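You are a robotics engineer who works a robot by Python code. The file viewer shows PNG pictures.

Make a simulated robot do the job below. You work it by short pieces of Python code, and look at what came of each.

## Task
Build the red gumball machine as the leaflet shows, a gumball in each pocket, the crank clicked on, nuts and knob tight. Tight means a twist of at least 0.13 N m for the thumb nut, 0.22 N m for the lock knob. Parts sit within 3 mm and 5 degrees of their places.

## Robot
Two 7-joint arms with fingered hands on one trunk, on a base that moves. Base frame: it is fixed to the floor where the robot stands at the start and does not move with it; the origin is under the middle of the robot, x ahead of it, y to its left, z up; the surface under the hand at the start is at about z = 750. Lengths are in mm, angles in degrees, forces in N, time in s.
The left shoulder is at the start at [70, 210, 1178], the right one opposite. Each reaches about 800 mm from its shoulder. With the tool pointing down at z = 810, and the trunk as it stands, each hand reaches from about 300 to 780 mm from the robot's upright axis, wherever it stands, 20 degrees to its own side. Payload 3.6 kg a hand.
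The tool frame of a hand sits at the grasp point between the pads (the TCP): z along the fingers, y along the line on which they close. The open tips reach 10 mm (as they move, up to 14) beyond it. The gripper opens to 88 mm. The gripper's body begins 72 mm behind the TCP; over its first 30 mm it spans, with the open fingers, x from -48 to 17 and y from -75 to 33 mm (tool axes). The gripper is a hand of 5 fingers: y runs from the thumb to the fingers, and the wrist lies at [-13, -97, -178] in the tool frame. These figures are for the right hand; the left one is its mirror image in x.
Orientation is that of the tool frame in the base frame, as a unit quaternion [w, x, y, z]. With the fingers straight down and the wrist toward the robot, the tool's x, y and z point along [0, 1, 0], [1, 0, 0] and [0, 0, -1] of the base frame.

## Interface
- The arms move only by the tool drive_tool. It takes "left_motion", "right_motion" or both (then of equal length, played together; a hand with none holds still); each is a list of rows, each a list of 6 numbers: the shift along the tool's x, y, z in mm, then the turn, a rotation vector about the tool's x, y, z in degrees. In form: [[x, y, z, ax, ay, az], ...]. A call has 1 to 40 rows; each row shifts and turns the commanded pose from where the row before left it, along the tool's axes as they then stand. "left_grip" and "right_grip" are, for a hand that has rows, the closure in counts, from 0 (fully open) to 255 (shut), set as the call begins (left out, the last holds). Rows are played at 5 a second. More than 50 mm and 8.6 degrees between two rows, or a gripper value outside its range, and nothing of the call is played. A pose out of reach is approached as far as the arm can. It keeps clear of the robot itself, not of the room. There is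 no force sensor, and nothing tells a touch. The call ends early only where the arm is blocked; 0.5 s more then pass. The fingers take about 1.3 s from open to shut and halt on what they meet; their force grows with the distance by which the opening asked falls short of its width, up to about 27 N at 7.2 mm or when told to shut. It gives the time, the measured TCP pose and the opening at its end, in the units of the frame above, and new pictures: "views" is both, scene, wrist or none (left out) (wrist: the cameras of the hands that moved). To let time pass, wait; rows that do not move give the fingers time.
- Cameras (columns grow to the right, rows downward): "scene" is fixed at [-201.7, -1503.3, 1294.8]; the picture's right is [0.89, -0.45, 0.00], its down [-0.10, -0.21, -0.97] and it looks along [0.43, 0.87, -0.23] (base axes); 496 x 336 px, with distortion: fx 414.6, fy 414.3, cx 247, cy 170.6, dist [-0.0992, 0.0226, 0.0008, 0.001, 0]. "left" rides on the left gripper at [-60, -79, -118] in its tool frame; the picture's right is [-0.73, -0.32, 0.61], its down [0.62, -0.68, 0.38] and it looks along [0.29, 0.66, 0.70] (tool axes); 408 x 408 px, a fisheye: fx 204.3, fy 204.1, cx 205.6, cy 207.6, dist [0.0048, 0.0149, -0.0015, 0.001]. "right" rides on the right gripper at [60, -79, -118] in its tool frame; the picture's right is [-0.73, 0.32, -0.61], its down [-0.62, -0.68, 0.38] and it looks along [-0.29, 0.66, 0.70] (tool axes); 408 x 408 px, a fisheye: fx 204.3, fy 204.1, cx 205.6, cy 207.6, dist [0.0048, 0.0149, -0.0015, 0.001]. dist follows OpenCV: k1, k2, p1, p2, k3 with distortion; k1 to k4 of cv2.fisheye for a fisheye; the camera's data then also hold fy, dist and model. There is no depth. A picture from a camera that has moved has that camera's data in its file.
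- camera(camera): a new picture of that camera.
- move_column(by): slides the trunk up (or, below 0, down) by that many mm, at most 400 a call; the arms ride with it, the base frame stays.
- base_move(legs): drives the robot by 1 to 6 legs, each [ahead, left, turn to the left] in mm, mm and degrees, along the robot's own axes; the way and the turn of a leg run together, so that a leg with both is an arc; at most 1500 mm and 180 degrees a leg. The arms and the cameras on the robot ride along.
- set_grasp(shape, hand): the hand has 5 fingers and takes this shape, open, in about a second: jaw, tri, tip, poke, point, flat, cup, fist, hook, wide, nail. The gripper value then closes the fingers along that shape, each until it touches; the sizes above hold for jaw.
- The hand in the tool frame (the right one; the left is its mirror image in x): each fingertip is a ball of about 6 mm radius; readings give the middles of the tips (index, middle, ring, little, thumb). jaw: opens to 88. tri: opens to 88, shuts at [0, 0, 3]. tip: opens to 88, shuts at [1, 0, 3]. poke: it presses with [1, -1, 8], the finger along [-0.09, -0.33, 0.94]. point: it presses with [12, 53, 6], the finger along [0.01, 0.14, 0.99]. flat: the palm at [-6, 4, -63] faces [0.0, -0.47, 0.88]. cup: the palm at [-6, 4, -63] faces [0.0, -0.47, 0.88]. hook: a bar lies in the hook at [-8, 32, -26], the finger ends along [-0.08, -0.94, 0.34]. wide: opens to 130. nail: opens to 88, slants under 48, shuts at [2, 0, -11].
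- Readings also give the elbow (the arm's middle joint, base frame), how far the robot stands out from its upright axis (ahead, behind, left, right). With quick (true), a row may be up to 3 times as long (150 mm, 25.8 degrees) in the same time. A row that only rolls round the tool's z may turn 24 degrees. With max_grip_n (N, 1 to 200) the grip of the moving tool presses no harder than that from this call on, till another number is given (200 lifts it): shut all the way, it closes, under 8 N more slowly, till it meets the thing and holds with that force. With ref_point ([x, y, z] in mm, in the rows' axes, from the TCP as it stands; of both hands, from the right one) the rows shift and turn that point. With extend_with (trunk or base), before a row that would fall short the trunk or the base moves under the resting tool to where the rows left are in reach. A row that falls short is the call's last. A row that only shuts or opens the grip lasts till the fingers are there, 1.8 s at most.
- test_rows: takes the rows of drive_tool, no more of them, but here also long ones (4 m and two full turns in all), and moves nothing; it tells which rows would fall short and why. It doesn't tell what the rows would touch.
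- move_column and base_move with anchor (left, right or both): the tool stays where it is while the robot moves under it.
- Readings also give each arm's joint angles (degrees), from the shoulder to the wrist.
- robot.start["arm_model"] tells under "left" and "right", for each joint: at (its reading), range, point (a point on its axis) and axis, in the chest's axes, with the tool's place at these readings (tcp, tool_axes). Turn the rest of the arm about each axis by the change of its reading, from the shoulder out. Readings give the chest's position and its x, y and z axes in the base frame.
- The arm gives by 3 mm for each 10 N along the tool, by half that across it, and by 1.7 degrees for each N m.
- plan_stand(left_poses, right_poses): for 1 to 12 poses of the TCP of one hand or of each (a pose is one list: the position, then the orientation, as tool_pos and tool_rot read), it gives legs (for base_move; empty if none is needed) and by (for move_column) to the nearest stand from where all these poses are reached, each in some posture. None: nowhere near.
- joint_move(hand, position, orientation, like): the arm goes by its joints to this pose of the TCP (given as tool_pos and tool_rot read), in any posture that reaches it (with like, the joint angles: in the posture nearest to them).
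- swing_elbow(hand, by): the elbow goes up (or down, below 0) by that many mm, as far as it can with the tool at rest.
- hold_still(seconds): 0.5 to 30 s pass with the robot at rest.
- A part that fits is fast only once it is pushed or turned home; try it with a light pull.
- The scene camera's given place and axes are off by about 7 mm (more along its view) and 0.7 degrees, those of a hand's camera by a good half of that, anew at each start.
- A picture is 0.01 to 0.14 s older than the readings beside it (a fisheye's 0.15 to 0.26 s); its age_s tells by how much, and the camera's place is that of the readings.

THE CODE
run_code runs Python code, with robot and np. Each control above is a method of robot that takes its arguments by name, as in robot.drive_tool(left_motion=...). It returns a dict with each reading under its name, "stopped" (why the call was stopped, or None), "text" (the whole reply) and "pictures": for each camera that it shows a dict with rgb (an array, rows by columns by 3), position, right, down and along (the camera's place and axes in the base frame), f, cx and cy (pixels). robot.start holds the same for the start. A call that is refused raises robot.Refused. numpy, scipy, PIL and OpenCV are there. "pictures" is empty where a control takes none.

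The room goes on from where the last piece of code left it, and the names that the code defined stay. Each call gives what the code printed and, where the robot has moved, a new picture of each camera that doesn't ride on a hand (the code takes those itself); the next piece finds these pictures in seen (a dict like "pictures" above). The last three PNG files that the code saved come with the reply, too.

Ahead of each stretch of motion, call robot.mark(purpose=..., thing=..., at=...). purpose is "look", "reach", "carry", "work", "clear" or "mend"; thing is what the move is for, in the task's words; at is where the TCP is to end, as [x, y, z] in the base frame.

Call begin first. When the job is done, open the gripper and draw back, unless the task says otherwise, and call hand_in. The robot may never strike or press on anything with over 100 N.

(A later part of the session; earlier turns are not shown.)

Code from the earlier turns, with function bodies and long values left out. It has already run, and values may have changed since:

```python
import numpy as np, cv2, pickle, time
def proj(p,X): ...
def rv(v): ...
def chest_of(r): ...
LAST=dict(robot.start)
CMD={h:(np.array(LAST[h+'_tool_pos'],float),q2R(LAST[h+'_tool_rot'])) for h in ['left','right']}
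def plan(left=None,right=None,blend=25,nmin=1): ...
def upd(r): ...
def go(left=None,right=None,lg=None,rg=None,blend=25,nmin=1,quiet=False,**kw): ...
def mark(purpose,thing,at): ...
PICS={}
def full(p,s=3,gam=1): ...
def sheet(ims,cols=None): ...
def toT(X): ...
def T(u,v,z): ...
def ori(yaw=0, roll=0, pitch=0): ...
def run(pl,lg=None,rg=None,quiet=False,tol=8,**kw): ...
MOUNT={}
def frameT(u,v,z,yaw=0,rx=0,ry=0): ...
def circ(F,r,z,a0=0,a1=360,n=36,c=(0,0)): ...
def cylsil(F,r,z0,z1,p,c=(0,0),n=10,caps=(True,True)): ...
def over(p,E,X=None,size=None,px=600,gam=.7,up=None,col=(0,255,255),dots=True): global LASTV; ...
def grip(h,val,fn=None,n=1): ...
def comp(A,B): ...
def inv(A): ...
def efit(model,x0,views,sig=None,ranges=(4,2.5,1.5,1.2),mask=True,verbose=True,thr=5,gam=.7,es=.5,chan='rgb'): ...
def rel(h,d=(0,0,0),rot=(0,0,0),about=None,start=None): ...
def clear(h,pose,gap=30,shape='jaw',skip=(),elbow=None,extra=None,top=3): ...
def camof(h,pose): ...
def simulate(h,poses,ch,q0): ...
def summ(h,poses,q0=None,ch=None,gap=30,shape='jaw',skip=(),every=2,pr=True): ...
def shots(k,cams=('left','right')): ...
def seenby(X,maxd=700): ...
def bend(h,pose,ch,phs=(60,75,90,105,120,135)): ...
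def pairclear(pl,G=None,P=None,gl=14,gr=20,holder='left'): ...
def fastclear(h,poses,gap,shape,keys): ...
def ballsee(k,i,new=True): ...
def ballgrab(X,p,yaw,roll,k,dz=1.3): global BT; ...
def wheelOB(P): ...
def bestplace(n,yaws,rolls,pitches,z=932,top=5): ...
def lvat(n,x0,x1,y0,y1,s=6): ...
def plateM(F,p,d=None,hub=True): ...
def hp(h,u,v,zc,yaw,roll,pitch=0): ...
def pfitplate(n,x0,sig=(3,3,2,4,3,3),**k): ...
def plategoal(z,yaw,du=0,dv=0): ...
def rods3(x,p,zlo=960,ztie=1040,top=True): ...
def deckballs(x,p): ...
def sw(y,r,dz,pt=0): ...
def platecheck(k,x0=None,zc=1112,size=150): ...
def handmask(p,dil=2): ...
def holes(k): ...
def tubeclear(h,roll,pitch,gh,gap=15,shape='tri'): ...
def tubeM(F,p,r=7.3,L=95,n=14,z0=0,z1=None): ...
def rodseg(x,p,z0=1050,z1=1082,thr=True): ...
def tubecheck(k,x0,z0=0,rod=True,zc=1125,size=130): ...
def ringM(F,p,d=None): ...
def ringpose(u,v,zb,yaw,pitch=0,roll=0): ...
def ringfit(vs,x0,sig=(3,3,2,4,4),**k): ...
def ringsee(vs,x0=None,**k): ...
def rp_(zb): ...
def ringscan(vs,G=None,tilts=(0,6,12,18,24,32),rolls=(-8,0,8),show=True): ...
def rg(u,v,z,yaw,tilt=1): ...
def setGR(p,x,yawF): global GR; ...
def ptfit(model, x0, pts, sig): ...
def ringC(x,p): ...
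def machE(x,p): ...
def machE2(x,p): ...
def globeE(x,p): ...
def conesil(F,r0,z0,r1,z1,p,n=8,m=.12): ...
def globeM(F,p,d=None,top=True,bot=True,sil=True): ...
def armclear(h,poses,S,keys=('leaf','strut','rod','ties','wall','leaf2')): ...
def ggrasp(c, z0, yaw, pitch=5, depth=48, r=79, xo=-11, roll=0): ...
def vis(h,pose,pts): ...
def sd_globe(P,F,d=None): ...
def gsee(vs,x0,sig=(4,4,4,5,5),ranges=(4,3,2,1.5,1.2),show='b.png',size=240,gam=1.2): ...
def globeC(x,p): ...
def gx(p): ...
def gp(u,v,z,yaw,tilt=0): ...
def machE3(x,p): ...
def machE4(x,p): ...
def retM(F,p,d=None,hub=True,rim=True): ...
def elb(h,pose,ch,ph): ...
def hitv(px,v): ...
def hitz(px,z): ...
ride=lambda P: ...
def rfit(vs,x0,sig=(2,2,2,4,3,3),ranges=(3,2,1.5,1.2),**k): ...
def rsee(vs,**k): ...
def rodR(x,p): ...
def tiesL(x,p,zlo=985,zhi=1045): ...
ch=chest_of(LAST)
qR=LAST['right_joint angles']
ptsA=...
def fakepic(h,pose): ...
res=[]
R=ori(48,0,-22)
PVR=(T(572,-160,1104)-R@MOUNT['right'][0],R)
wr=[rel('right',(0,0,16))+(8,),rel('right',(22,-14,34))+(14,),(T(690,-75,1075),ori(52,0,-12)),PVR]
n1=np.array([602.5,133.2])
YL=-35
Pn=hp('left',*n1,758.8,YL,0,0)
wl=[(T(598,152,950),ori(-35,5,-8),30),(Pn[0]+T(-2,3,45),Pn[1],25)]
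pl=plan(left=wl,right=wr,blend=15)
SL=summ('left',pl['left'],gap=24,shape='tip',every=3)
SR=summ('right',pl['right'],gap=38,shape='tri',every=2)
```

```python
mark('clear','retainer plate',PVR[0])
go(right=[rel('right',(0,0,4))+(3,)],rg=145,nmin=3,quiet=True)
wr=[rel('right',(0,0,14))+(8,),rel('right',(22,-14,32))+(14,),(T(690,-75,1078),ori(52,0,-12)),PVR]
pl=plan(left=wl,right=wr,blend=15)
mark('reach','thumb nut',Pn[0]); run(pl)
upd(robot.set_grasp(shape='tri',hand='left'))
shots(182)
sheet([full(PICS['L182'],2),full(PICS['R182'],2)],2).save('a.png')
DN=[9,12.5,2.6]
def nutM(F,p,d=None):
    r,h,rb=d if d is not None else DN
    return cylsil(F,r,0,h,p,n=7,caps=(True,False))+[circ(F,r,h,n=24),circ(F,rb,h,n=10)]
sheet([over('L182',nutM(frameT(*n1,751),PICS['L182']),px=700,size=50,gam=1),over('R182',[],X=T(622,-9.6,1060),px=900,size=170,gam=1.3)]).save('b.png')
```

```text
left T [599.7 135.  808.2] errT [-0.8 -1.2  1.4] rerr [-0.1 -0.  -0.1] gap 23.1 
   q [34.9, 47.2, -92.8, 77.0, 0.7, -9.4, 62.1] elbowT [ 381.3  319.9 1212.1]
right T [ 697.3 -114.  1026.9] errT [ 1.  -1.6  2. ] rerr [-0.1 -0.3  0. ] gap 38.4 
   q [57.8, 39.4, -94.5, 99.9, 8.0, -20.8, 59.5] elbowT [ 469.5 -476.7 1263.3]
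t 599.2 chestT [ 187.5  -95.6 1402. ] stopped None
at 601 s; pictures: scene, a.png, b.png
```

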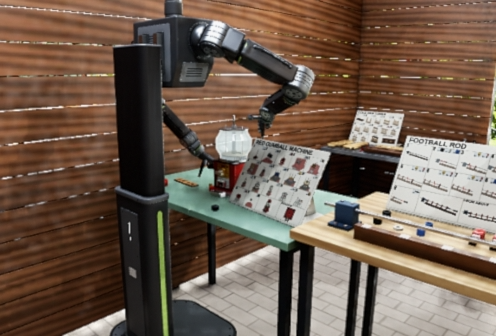

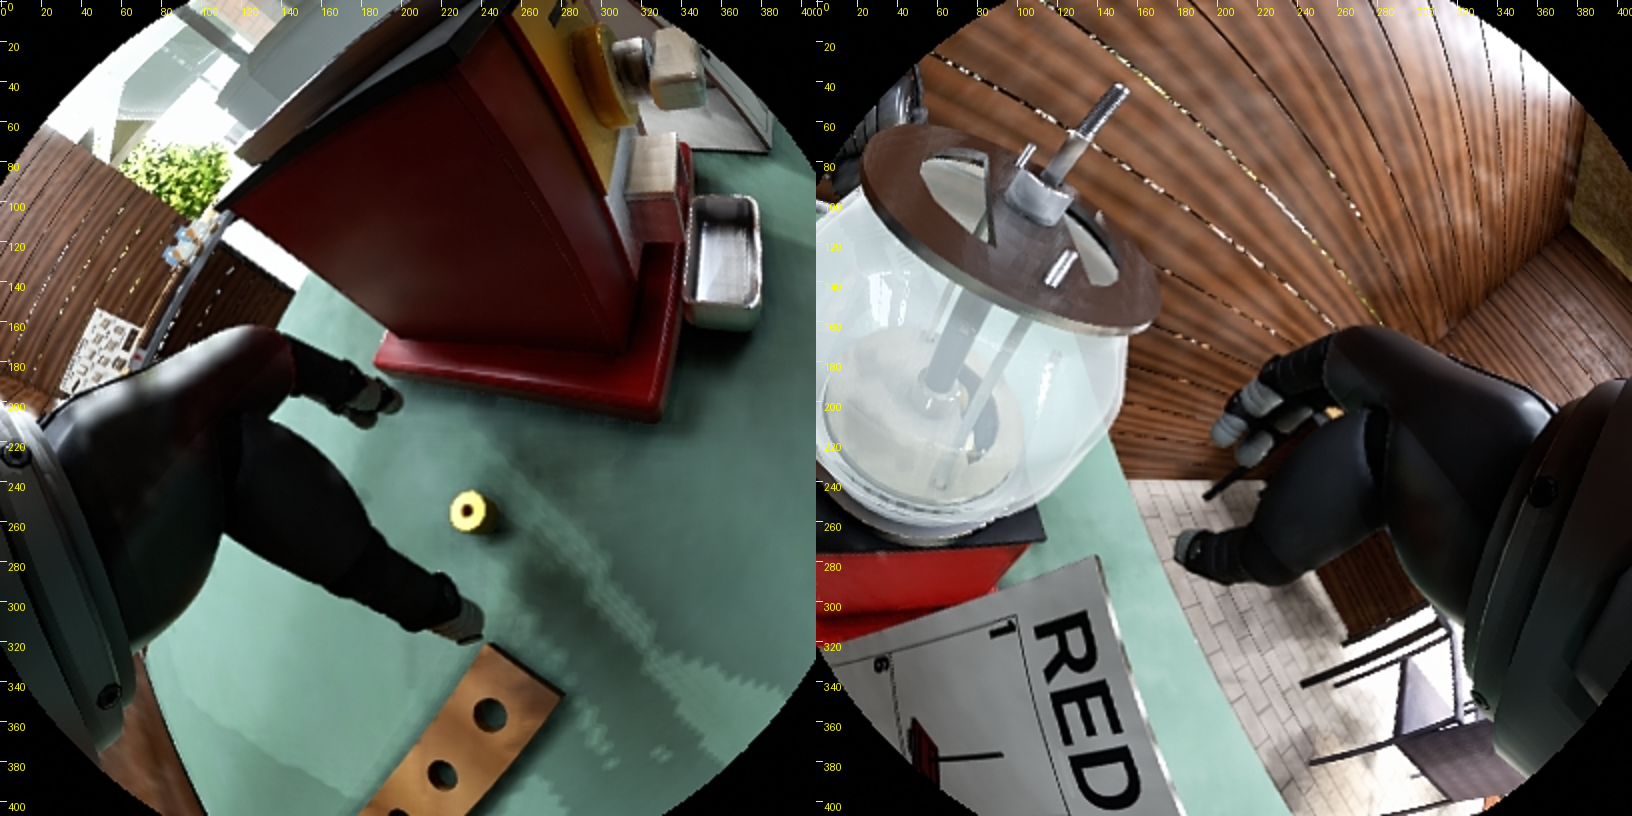

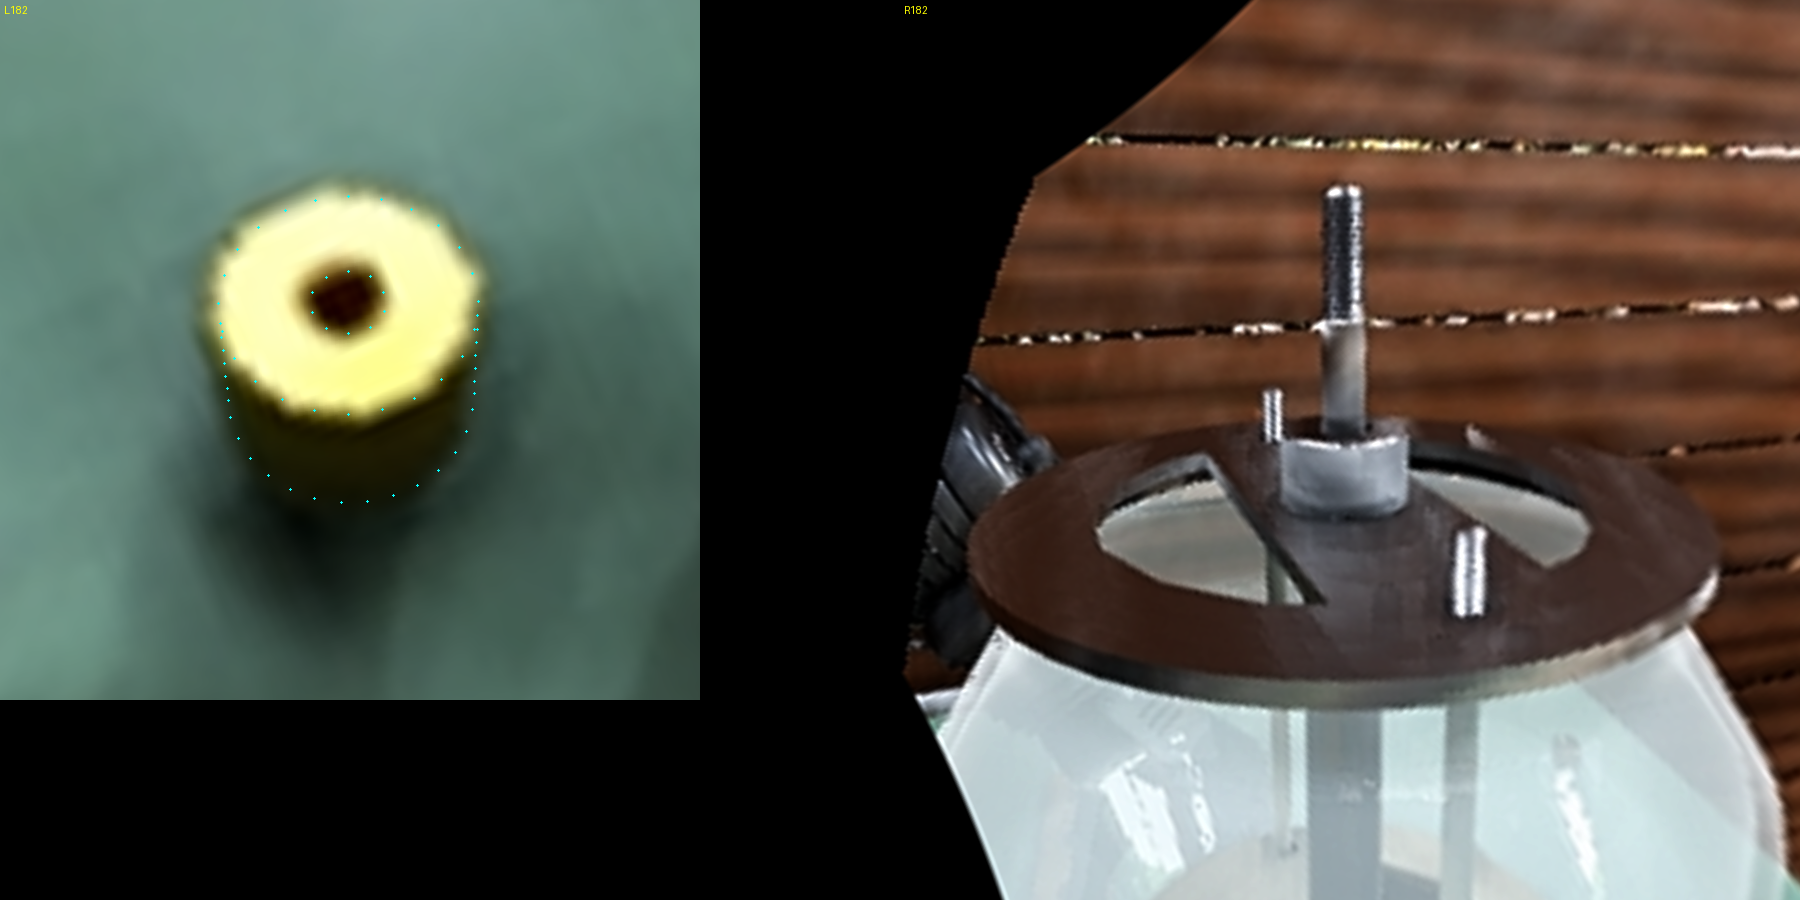

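```python
vs=seenby(T(*n1,757),330)
vs=['L182']+[v for v in vs if v!='L182'][:7]
sheet([over(n,nutM(frameT(*n1,751),PICS[n]),px=460,size=45,gam=.8) for n in vs],4).save('a.png')
print([(n,toT(PICS[n]['position']).round()) for n in vs])
```

```text
[(182, 'L29'), (183, 'L97'), (186, 'L106'), (190, 'L182'), (194, 'L101'), (195, 'L110'), (195, 'L28'), (198, 'L105'), (202, 'L96'), (204, 'L109'), (204, 'L38'), (229, 'L12'), (241, 'L27'), (243, 'L10'), (243, 'L11'), (249, 'L41'), (251, 'L160'), (257, 'R23'), (261, 'L14'), (279, 'L112'), (294, 'L111'), (294, 'L171'), (296, 'L68'), (303, 'R22'), (305, 'R47'), (309, 'L69'), (314, 'R61'), (315, 'L76_0'), (317, 'R46'), (319, 'L104'), (319, 'L70'), (320, 'R56'), (321, 'R44'), (322, 'L159'), (326, 'L26')]
[('L182', array([502., 131., 918.])), ('L29', array([554., 167., 929.])), ('L97', array([459., 153., 869.])), ('L106', array([483., 216., 873.])), ('L101', array([462., 185., 880.])), ('L110', array([495., 247., 873.])), ('L28', array([554., 167., 943.])), ('L105', array([480., 217., 887.]))]
at 601 s; pictures: a.png
```

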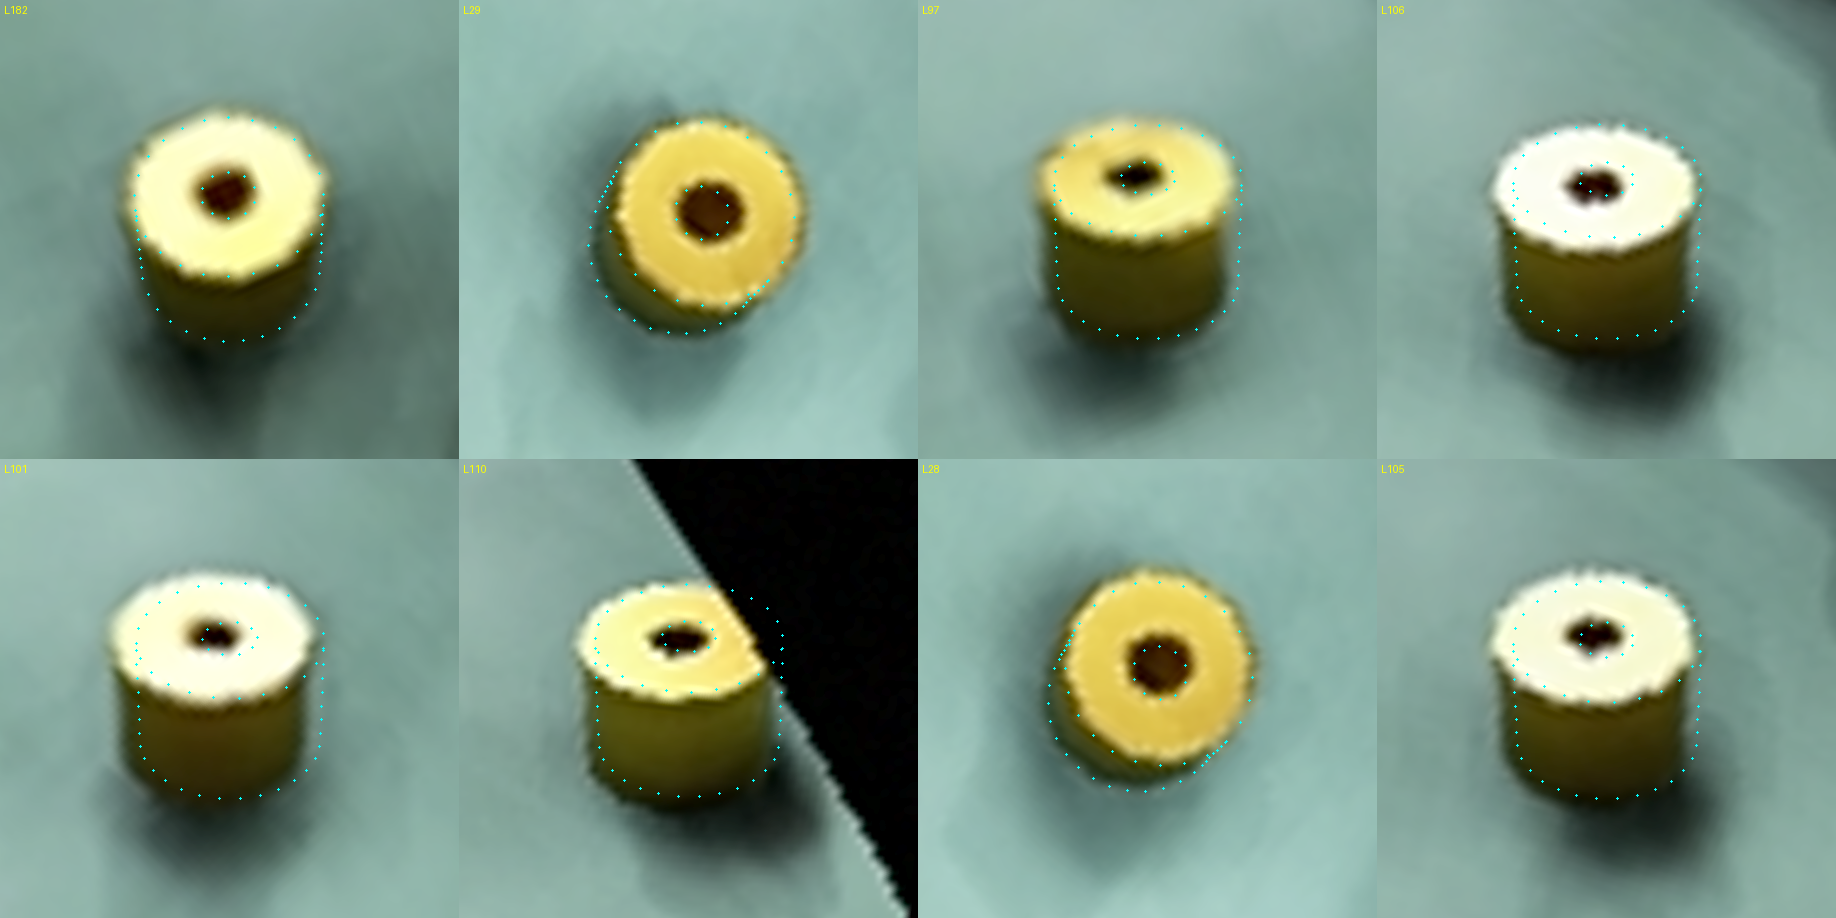

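```python
DN=[9.3,13.3,3.2]
p=PICS['L182']
xn=efit(lambda x,p:nutM(frameT(x[0],x[1],x[2]),p),[*n1,751],['L182'],sig=(2,2,.7),ranges=(2,1.5,1.2))
dO=CMD['left'][0]-p['toolb'][0]; print(toT(dO))
P=hp('left',xn[0],xn[1],xn[2]+7.8,YL,0,0); P=(P[0]+dO*.8,P[1])
go(left=[(P[0]+T(0,0,14),P[1],10),P+(5,)],lg=150,max_grip_n=10,blend=5)
shots(183,('left',)); p=PICS['L183']; p['mask']=handmask(p)
xn2=efit(lambda x,p:nutM(frameT(x[0],x[1],x[2]),p),xn,['L183'],sig=(2,2,.7),ranges=(2,1.5,1.2))
print(comp(inv(p['toolb']),frameT(*xn2))[0],LAST['left_fingertips'],toT(p['toolb'][0]))
over('L183',nutM(frameT(*xn2),p),px=800,size=70,gam=.7).save('b.png')
```

```text
x [602.5 133.9 750.9] 
 sd [0.4 0.1 0.7] 
 {'L182': (37, 0.22)}
[ 1.   0.4 -1. ]
left T [603.1 134.4 760.9] errT [-0.2  0.2  0. ] rerr [-0.1 -0.  -0.1] gap 36.4 
   q [29.4, 38.7, -87.2, 61.2, -2.1, -2.2, 60.5] elbowT [ 377.6  285.4 1180.4]
t 602.6 chestT [ 187.6  -95.6 1402.1] stopped None
x [601.8 134.6 750.5] 
 sd [0.6 0.2 0.7] 
 {'L183': (17, 0.34)}
[-0.1 -0.6 10.9] [[-6.3, 23.3, 2.3], [7.2, 24.0, 2.4], [20.5, -5.8, -46.2], [30.1, -6.8, -51.8], [0.1, -23.7, 1.7]] [602.3 134.3 761.4]
at 603 s; pictures: scene, b.png
```

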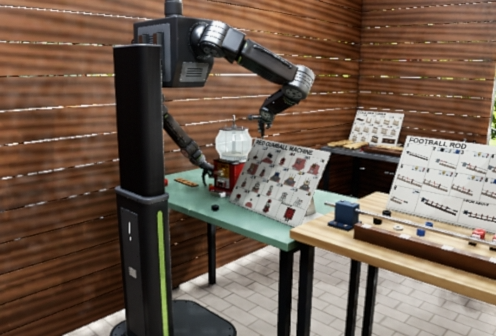

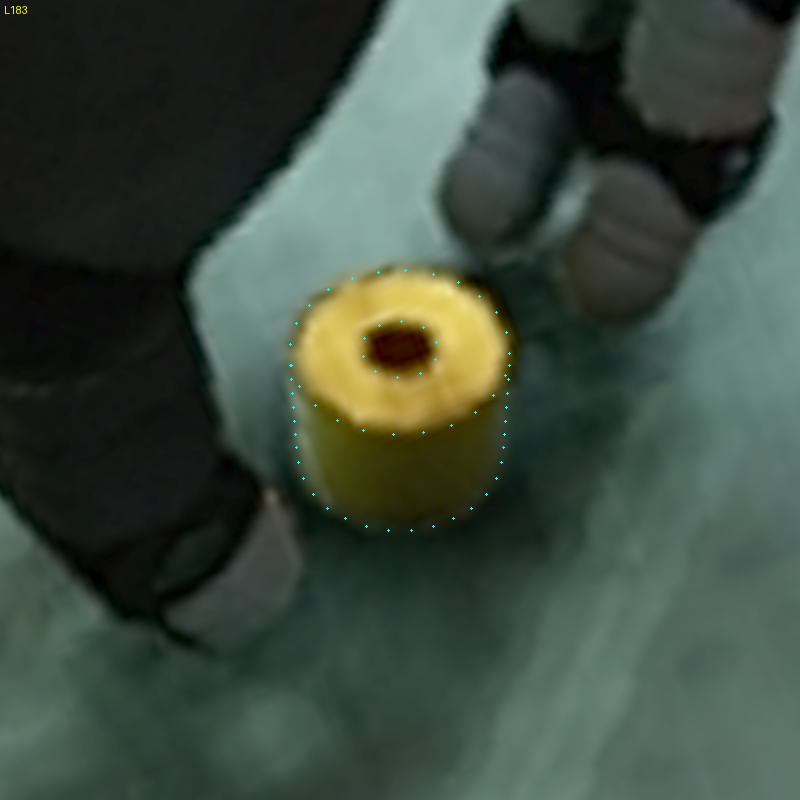

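```python
grip('left',255,10)
mark('carry','thumb nut',T(619.6,39.7,1075))
go(left=[rel('left',(0,2,25))+(8,)])
shots(184,('left',)); p=PICS['L184']; p['mask']=handmask(p)
GN=(np.array([0,0,10.9]),np.diag([1.,-1,-1]))
def nutin(n,G0=None,show=True,ranges=(2,1.5,1.2)):
    p=PICS[n]; G0=G0 or GN
    if 'mask' not in p: p['mask']=handmask(p)
    mk=lambda x:(G0[0]+x[:3],rv([x[3],x[4],0])@G0[1])
    x=efit(lambda x,p:nutM(comp(p['toolb'],mk(x)),p),np.zeros(5),[n],sig=(1,1,.7,4,4),ranges=ranges); G=mk(x); print('in hand',G[0],G[1][:,2])
    return G
G=nutin('L184'); print(LAST['left_fingertips'])
over('L184',nutM(comp(p['toolb'],G),p),px=800,size=60,gam=.7).save('b.png')
```

```text
left gap 13.5 [[-7.6, 9.6, 2.5], [8.7, 7.6, 2.9], [20.5, -5.8, -46.2], [30.1, -6.8, -51.8], [0.3, -17.9, 2.0]] T [603.1 134.5 760.9] t 604.8 None
left T [602.2 135.1 787.5] errT [-1.1 -1.   1.6] rerr [-0.1 -0.  -0.1] gap 13.2 
   q [32.4, 43.5, -90.4, 69.9, -0.1, -6.1, 61.1] elbowT [ 381.9  303.3 1197.8]
t 606.4 chestT [ 187.7  -95.5 1402. ] stopped None
x [-0.7 -0.9  0.6 -1.4 -2.9] 
 sd [0.6 0.7 0.6 2.6 2. ] 
 {'L184': (14, 0.13)}
in hand [-0.7 -0.9 11.5] [ 0.1 -0.  -1. ]
[[-7.6, 9.6, 2.5], [7.3, 7.8, 2.8], [20.7, -3.8, -55.3], [31.4, -4.2, -59.7], [-0.3, -15.3, 2.1]]
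at 607 s; pictures: scene, b.png
```

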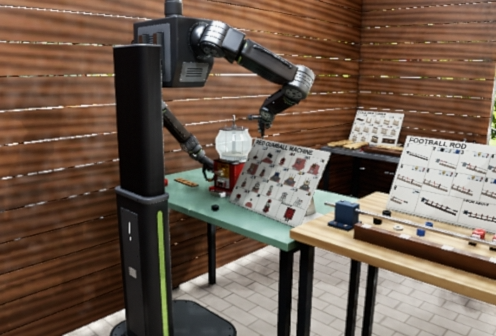

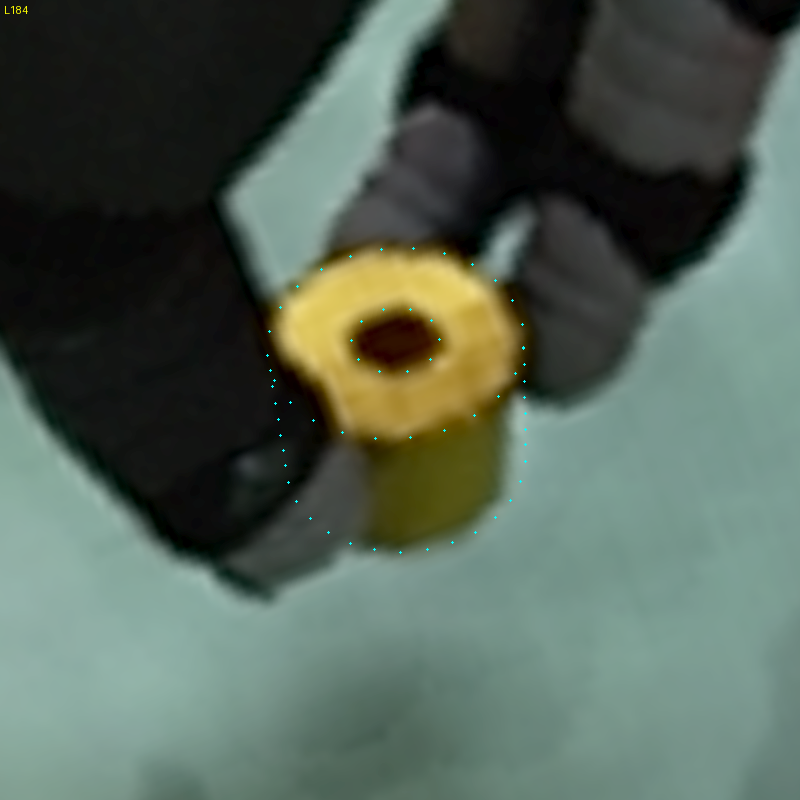

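```python
GN=G; tAt=np.array([620.1,39.7]); tBt=np.array([623.9,-58.9])
ch=chest_of(LAST)
wl=[(T(596,150,900),ori(-33,0,0),30),(T(590,150,1050),ori(-25,0,0),30),(T(610,90,1098),ori(-18,0,0),22),(T(*tAt,1086),ori(-15,0,0),12)]
pl=plan(left=wl,blend=30); print(len(pl['left'])); SL=summ('left',pl['left'],gap=14,shape='tri',every=3,skip=('nut1',)); print(min(pairclear({'left':pl['left'],'right':[CMD['right']]*len(pl['left'])})))
q=SL[-1,:7]
for yaws in (range(-15,-140,-12),range(-15,50,12)):
    ps=[(T(*tAt,1061),ori(y,0,0)) for y in yaws]; S=simulate('left',ps,ch,q)
    cl=fastclear('left',ps,26,'tri',['rod','ret']); pc=pairclear({'left':ps,'right':[CMD['right']]*len(ps)})
    for y,s,c,d in zip(yaws,S,cl,pc): print(y,s.round(),c.round(),d)
```

```text
18
left
[[  34.9   46.4  -92.8   74.7    1.7   -8.1   61.6    0.   386.6  315.5 1210.7]
 [  47.    59.6 -101.1   97.2    9.7  -17.7   60.1    0.   382.4  363.6 1275.7]
 [  58.9   69.8 -104.7  115.2   20.6  -28.2   56.2    0.   364.6  391.4 1327.7]
 [  68.4   75.4 -102.8  128.2   31.5  -40.6   54.4    0.   350.   403.  1357.9]
 [  71.8   66.8  -98.4  132.1   33.3  -56.    64.6    0.   393.6  383.9 1352.2]
 [  70.7   58.9  -97.9  130.5   30.6  -62.1   71.2    0.   426.6  361.  1338.1]
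 [  70.3   54.9  -97.9  129.2   29.5  -64.8   74.1    0.1  441.8  347.8 1331.2]]
[((16, 16), 'ties'), ((28, 17), 'ret'), ((29, 17), 'rod'), ((32, 17), 'globe'), ((44, 0), 'table')]
(124, 999)
-15 [  67.   54.  -99.  126.   25.  -63.   75.    0.  442.  344. 1320.] [29.  3.] (119, 999)
-27 [  70.   56. -102.  125.   30.  -52.   63.    0.  436.  353. 1331.] [23.  3.] (116, 999)
-39 [  74.   57. -105.  122.   39.  -42.   47.    0.  435.  357. 1344.] [18.  3.] (115, 999)
-51 [  80.   57. -111.  119.   52.  -33.   28.    0.  440.  356. 1360.] [12.  3.] (115, 999)
-63 [  88.   55. -119.  115.   72.  -26.    3.    0.  452.  349. 1380.] [7. 3.] (115, 999)
-75 [  90.   53. -122.  111.   97.  -26.  -29.    0.  461.  342. 1388.] [5. 3.] (115, 999)
-87 [  86.   52. -116.  106.  111.  -34.  -52.    0.  465.  338. 1376.] [6. 3.] (112, 999)
-99 [  84.   50. -112.  101.  118.  -43.  -68.    0.  472.  329. 1368.] [5. 3.] (106, 999)
-111 [  82.   47. -109.   96.  122.  -52.  -80.    0.  483.  317. 1362.] [6. 3.] (104, 999)
-123 [  82.   43. -108.   92.  124.  -61.  -91.    0.  494.  303. 1359.] [6. 3.] (103, 999)
-135 [  82.   39. -109.   88.  125.  -68. -101.    0.  507.  286. 1359.] [-1.  3.] (105, 999)
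-15 [  67.   54.  -99.  126.   25.  -63.   75.    0.  442.  344. 1320.] [29.  3.] (119, 999)
-3 [  66.   50.  -99.  127.   23.  -73.   87.    0.  452.  332. 1311.] [34.  3.] (123, 999)
9 [  77.   45. -110.  126.   26.  -80.  105.    0.  484.  310. 1338.] [29.  3.] (112, 999)
21 [  94.   33. -129.  125.   37.  -79.  130.    0.  526.  261. 1401.] [24.  3.] (99, 999)
33 [ 100.   24. -135.  122.   47.  -79.  145.    0.  543.  218. 1430.] [20.  3.] (92, 999)
45 [ 103.   17. -138.  118.   58.  -78.  155.    0.  551.  186. 1447.] [15.  3.] (89, 999)
at 607 s; pictures: none, as the robot has not moved
```

```python
run(pl)
shots(185)
G=nutin('L185'); p=PICS['L185']; Fn=comp(p['toolb'],G)
def tieM(c,p,z0=1051,z1=1061): return cylsil(frameT(c[0],c[1],0),2.5,z0,z1,p,n=8,caps=(False,False))
sheet([over(n,nutM(Fn,PICS[n])+tieM(tAt,PICS[n]),X=T(*tAt,1070),px=930,size=60,gam=.9) for n in ('L185','R185')]).save('b.png')
sheet([full(PICS['L185'],2),full(PICS['R185'],2)],2).save('a.png')
```

```text
left T [ 618.7   38.7 1085.5] errT [-1.4 -1.  -0.5] rerr [-0.3 -0.  -0.1] gap 12.4 
   q [70.9, 54.6, -98.0, 129.8, 29.8, -65.2, 74.4] elbowT [ 441.7  350.5 1328. ]
t 611.0 chestT [ 186.3  -95.  1400.3] stopped None
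x [ 1.  -0.6  0.3  4.4  1.1] 
 sd [0.3 0.5 0.6 1.6 1.2] 
 {'L185': (31, 0.26)}
in hand [ 0.4 -1.6 11.8] [ 0.   0.1 -1. ]
at 611 s; pictures: scene, b.png, a.png
```

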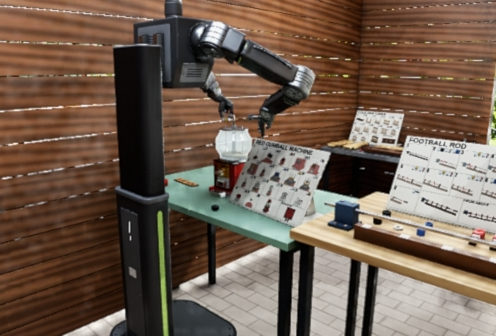

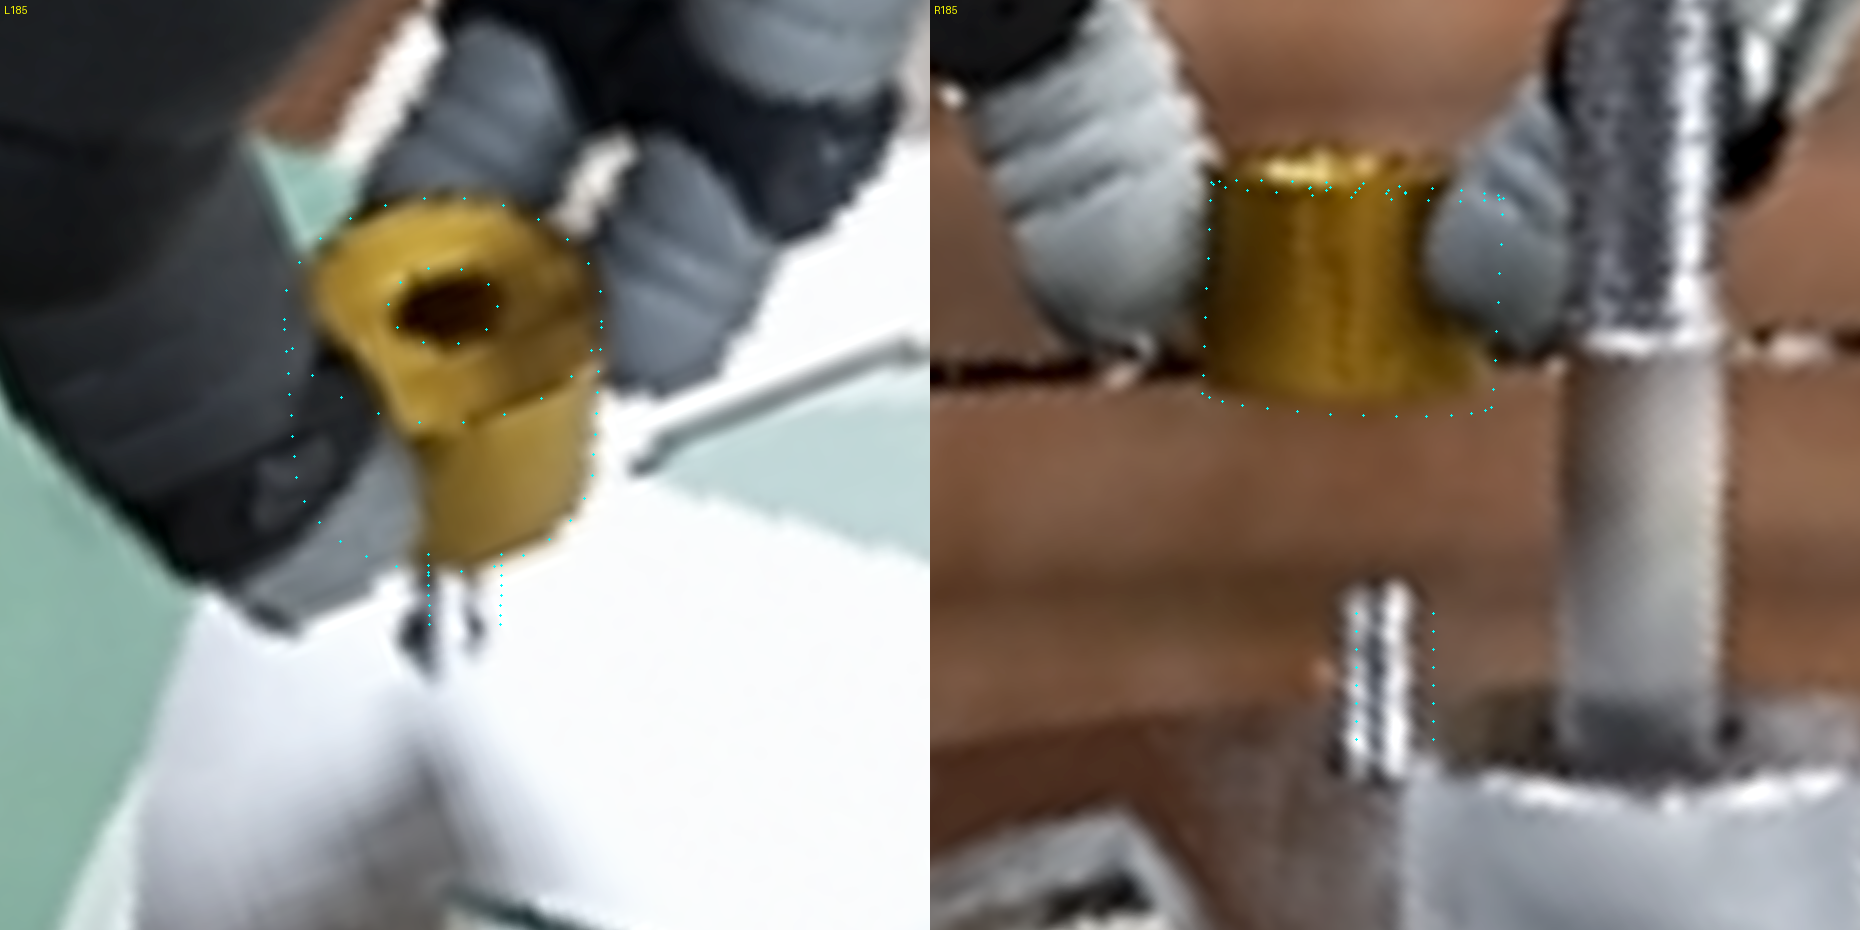

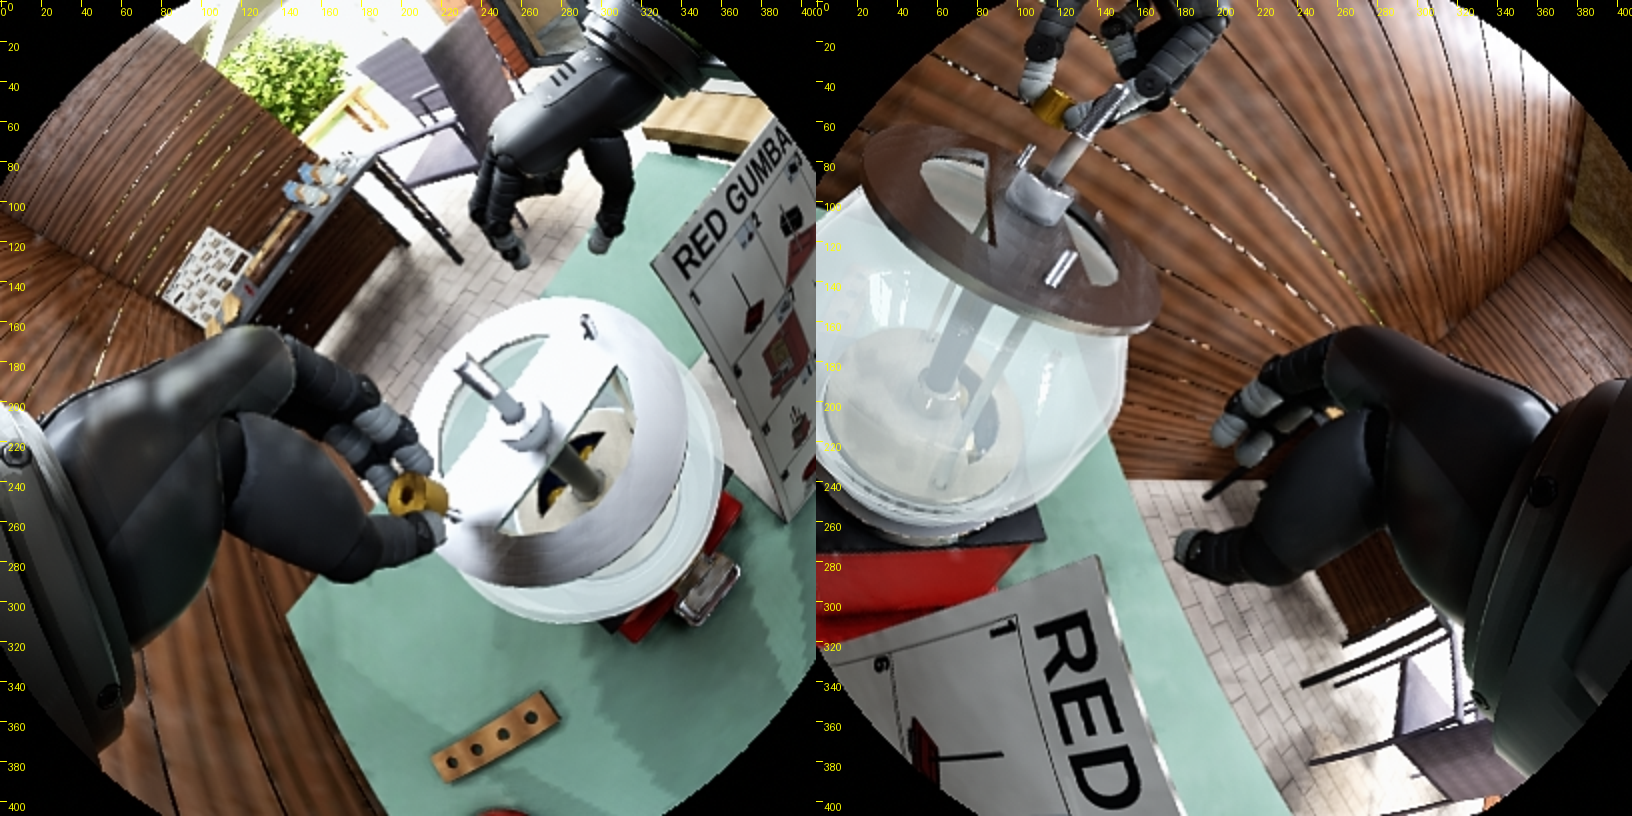

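```python
go(left=[rel('left',(2.3,1.4,-9.5))+(4,)])
shots(186)
def nview(k,c=None,z=1066,size=50):
    c=tAt if c is None else c
    sheet([over(n,[],X=T(*c,z),px=930,size=size,gam=.9) for n in ('L%s'%k,'R%s'%k)]).save('b.png')
nview(186)
```

```text
left T [ 621.    40.6 1077.1] errT [-1.4 -0.5  0.6] rerr [-0.3 -0.  -0.1] gap 12.4 
   q [69.6, 54.5, -98.4, 128.4, 28.3, -63.9, 74.4] elbowT [ 444.2  348.6 1324.9]
t 612.8 chestT [ 186.   -94.7 1400.3] stopped None
at 613 s; pictures: scene, b.png
```

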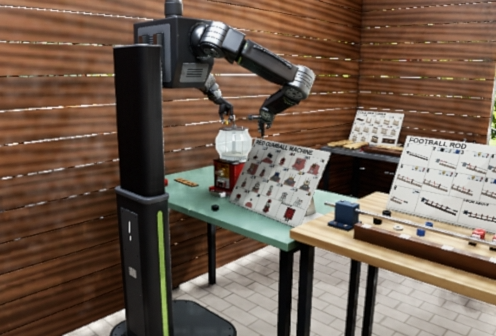

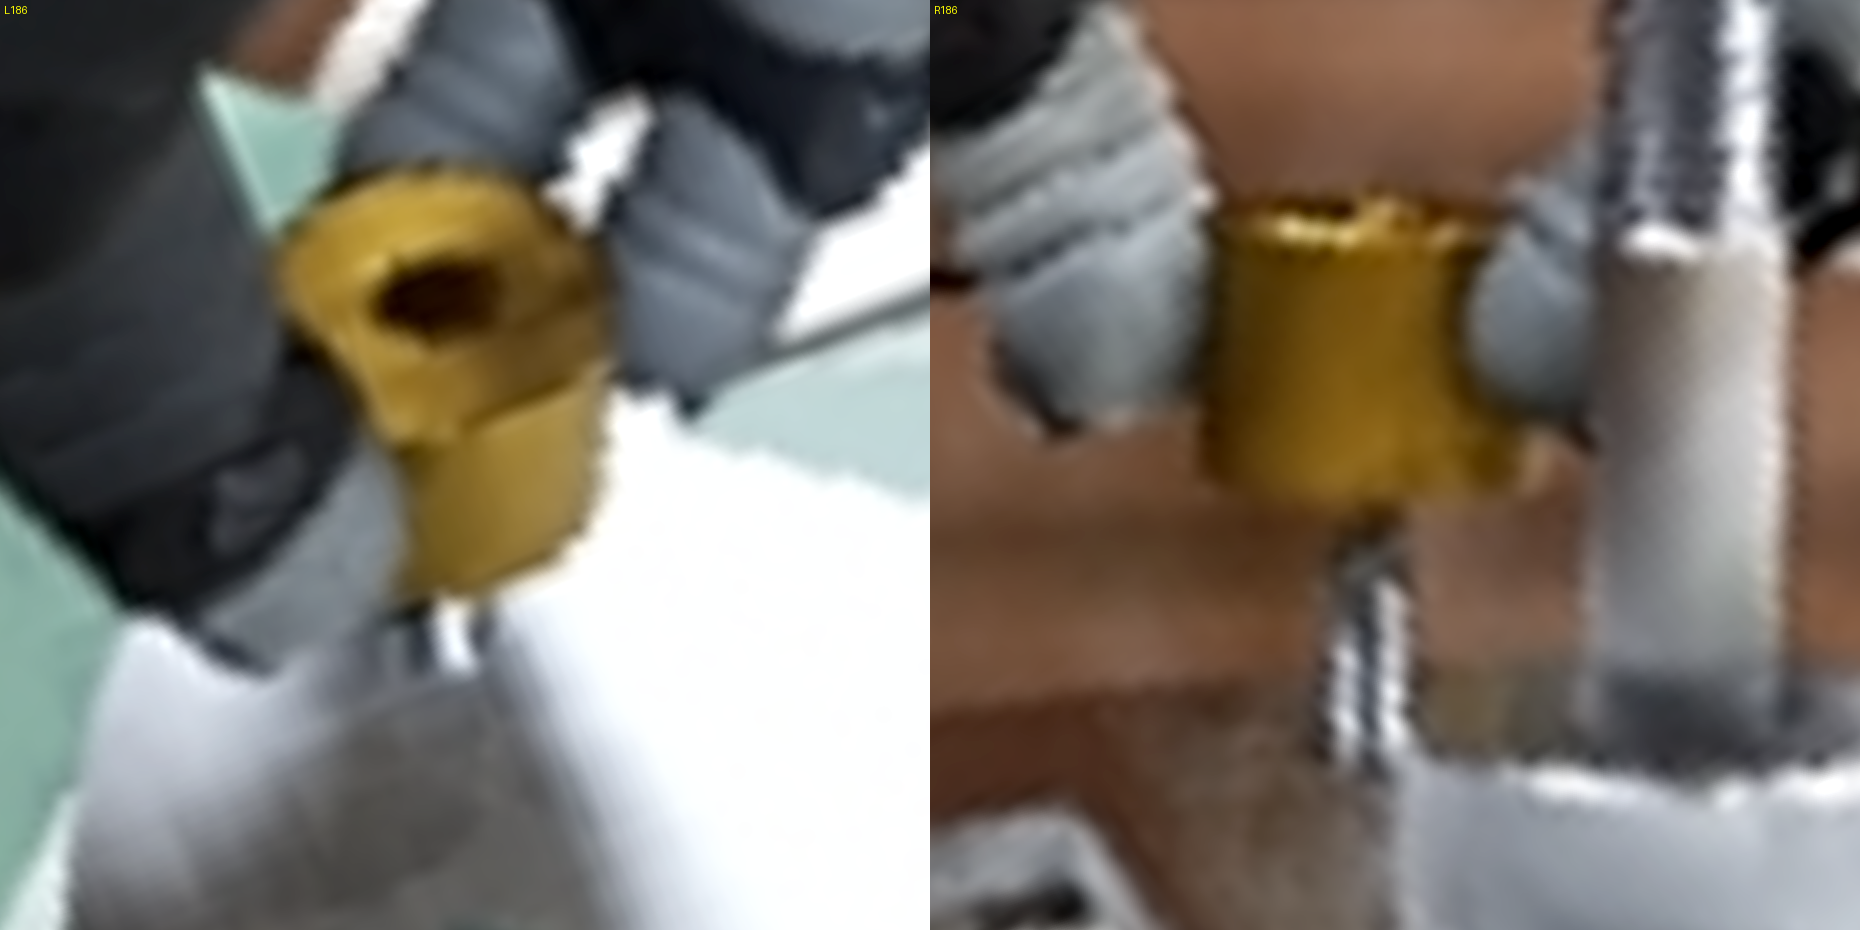

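```python
go(left=[rel('left',(-.15,-.55,-6))+(2.5,)])
shots(187); nview(187); print(LAST['left_fingertips'])
```

```text
left T [ 621.5   39.1 1070.9] errT [-0.8 -1.5  0.4] rerr [-0.2 -0.1 -0.2] gap 12.4 
   q [68.8, 54.1, -98.5, 127.8, 27.4, -63.6, 74.7] elbowT [ 441.   345.1 1322.1]
t 614.6 chestT [ 186.   -94.8 1400.3] stopped None
[[-6.9, 9.5, 2.2], [8.4, 8.0, 2.8], [20.6, -2.8, -55.4], [31.4, -4.2, -59.7], [-0.3, -15.3, 2.1]]
at 615 s; pictures: scene, b.png
```

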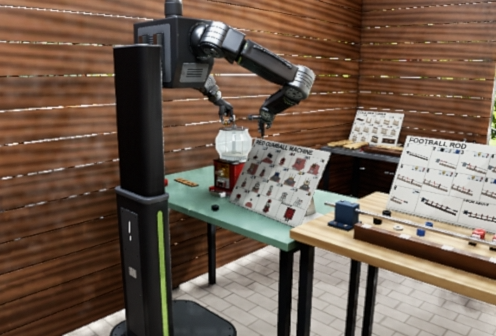

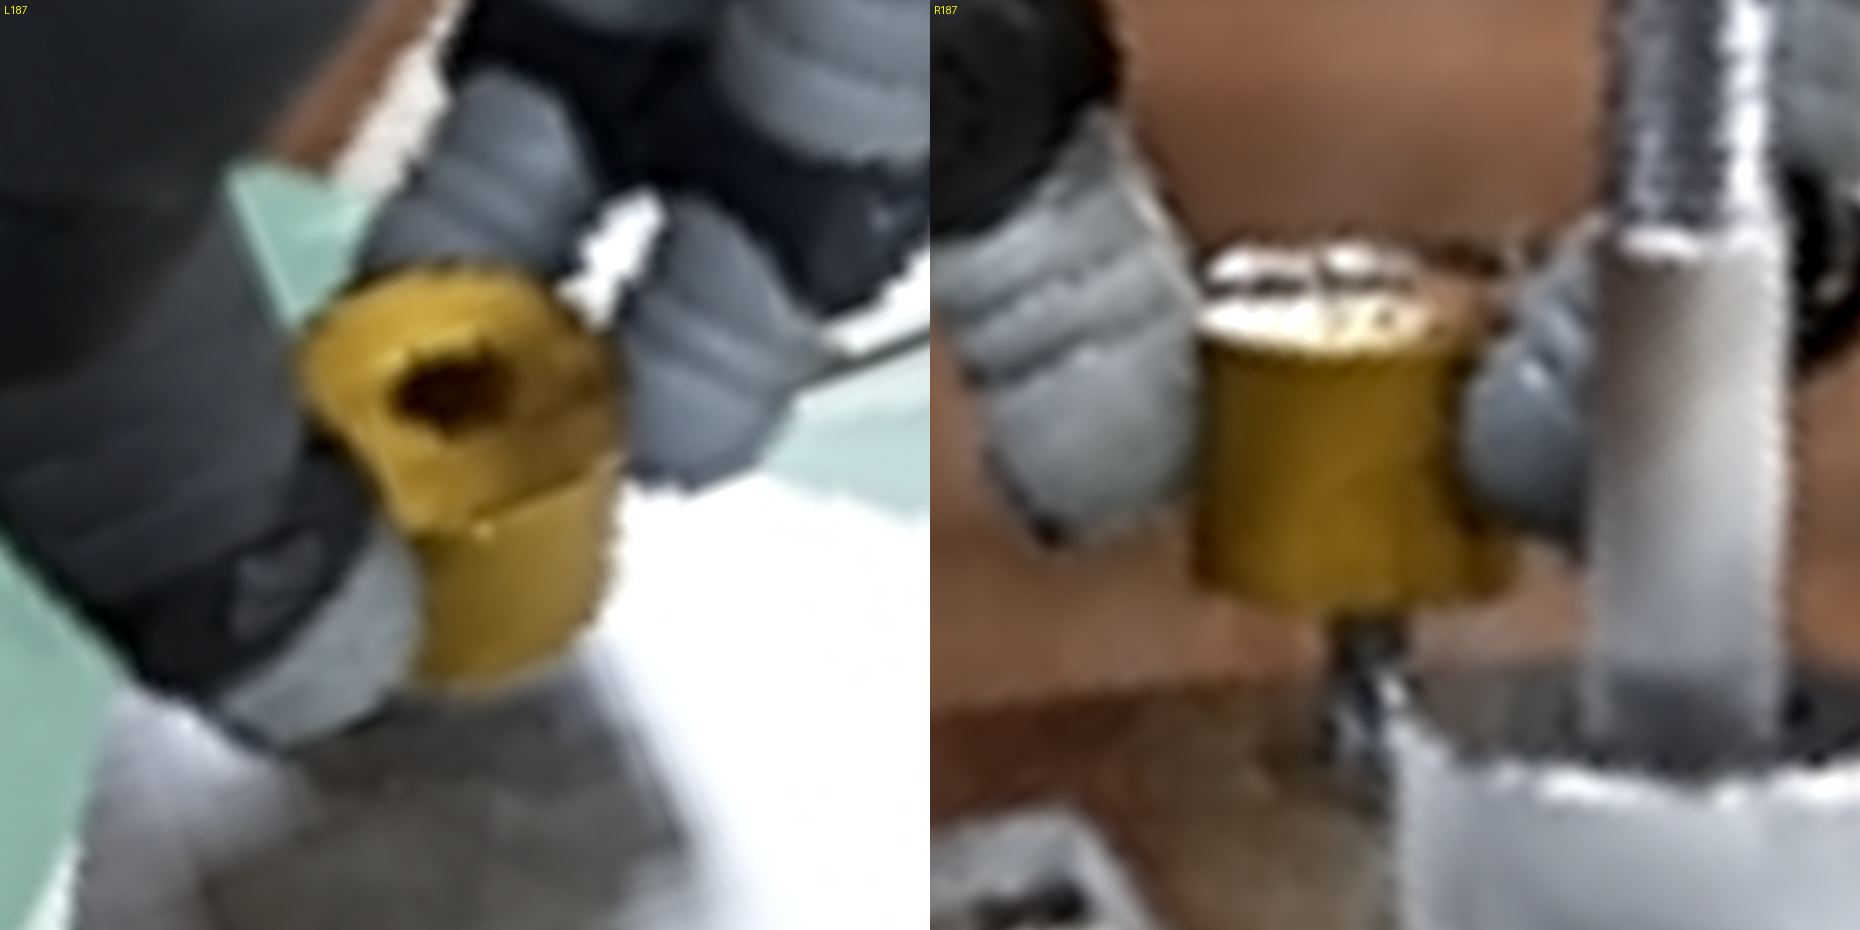

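```python
go(left=[rel('left',(0,0,-3.5))+(2,)])
shots(188); nview(188); print(LAST['left_fingertips'])
```

```text
left T [ 620.4   39.9 1066.3] errT [-1.8 -0.7 -0.7] rerr [-0.3 -0.  -0.1] gap 12.4 
   q [68.3, 54.0, -98.6, 127.4, 26.9, -63.3, 74.8] elbowT [ 440.5  347.2 1323. ]
t 615.8 chestT [ 186.1  -94.9 1400.3] stopped None
[[-6.9, 9.5, 2.2], [8.4, 8.0, 2.8], [20.6, -2.8, -55.4], [31.4, -4.2, -59.7], [-0.3, -15.3, 2.1]]
at 616 s; pictures: scene, b.png
```

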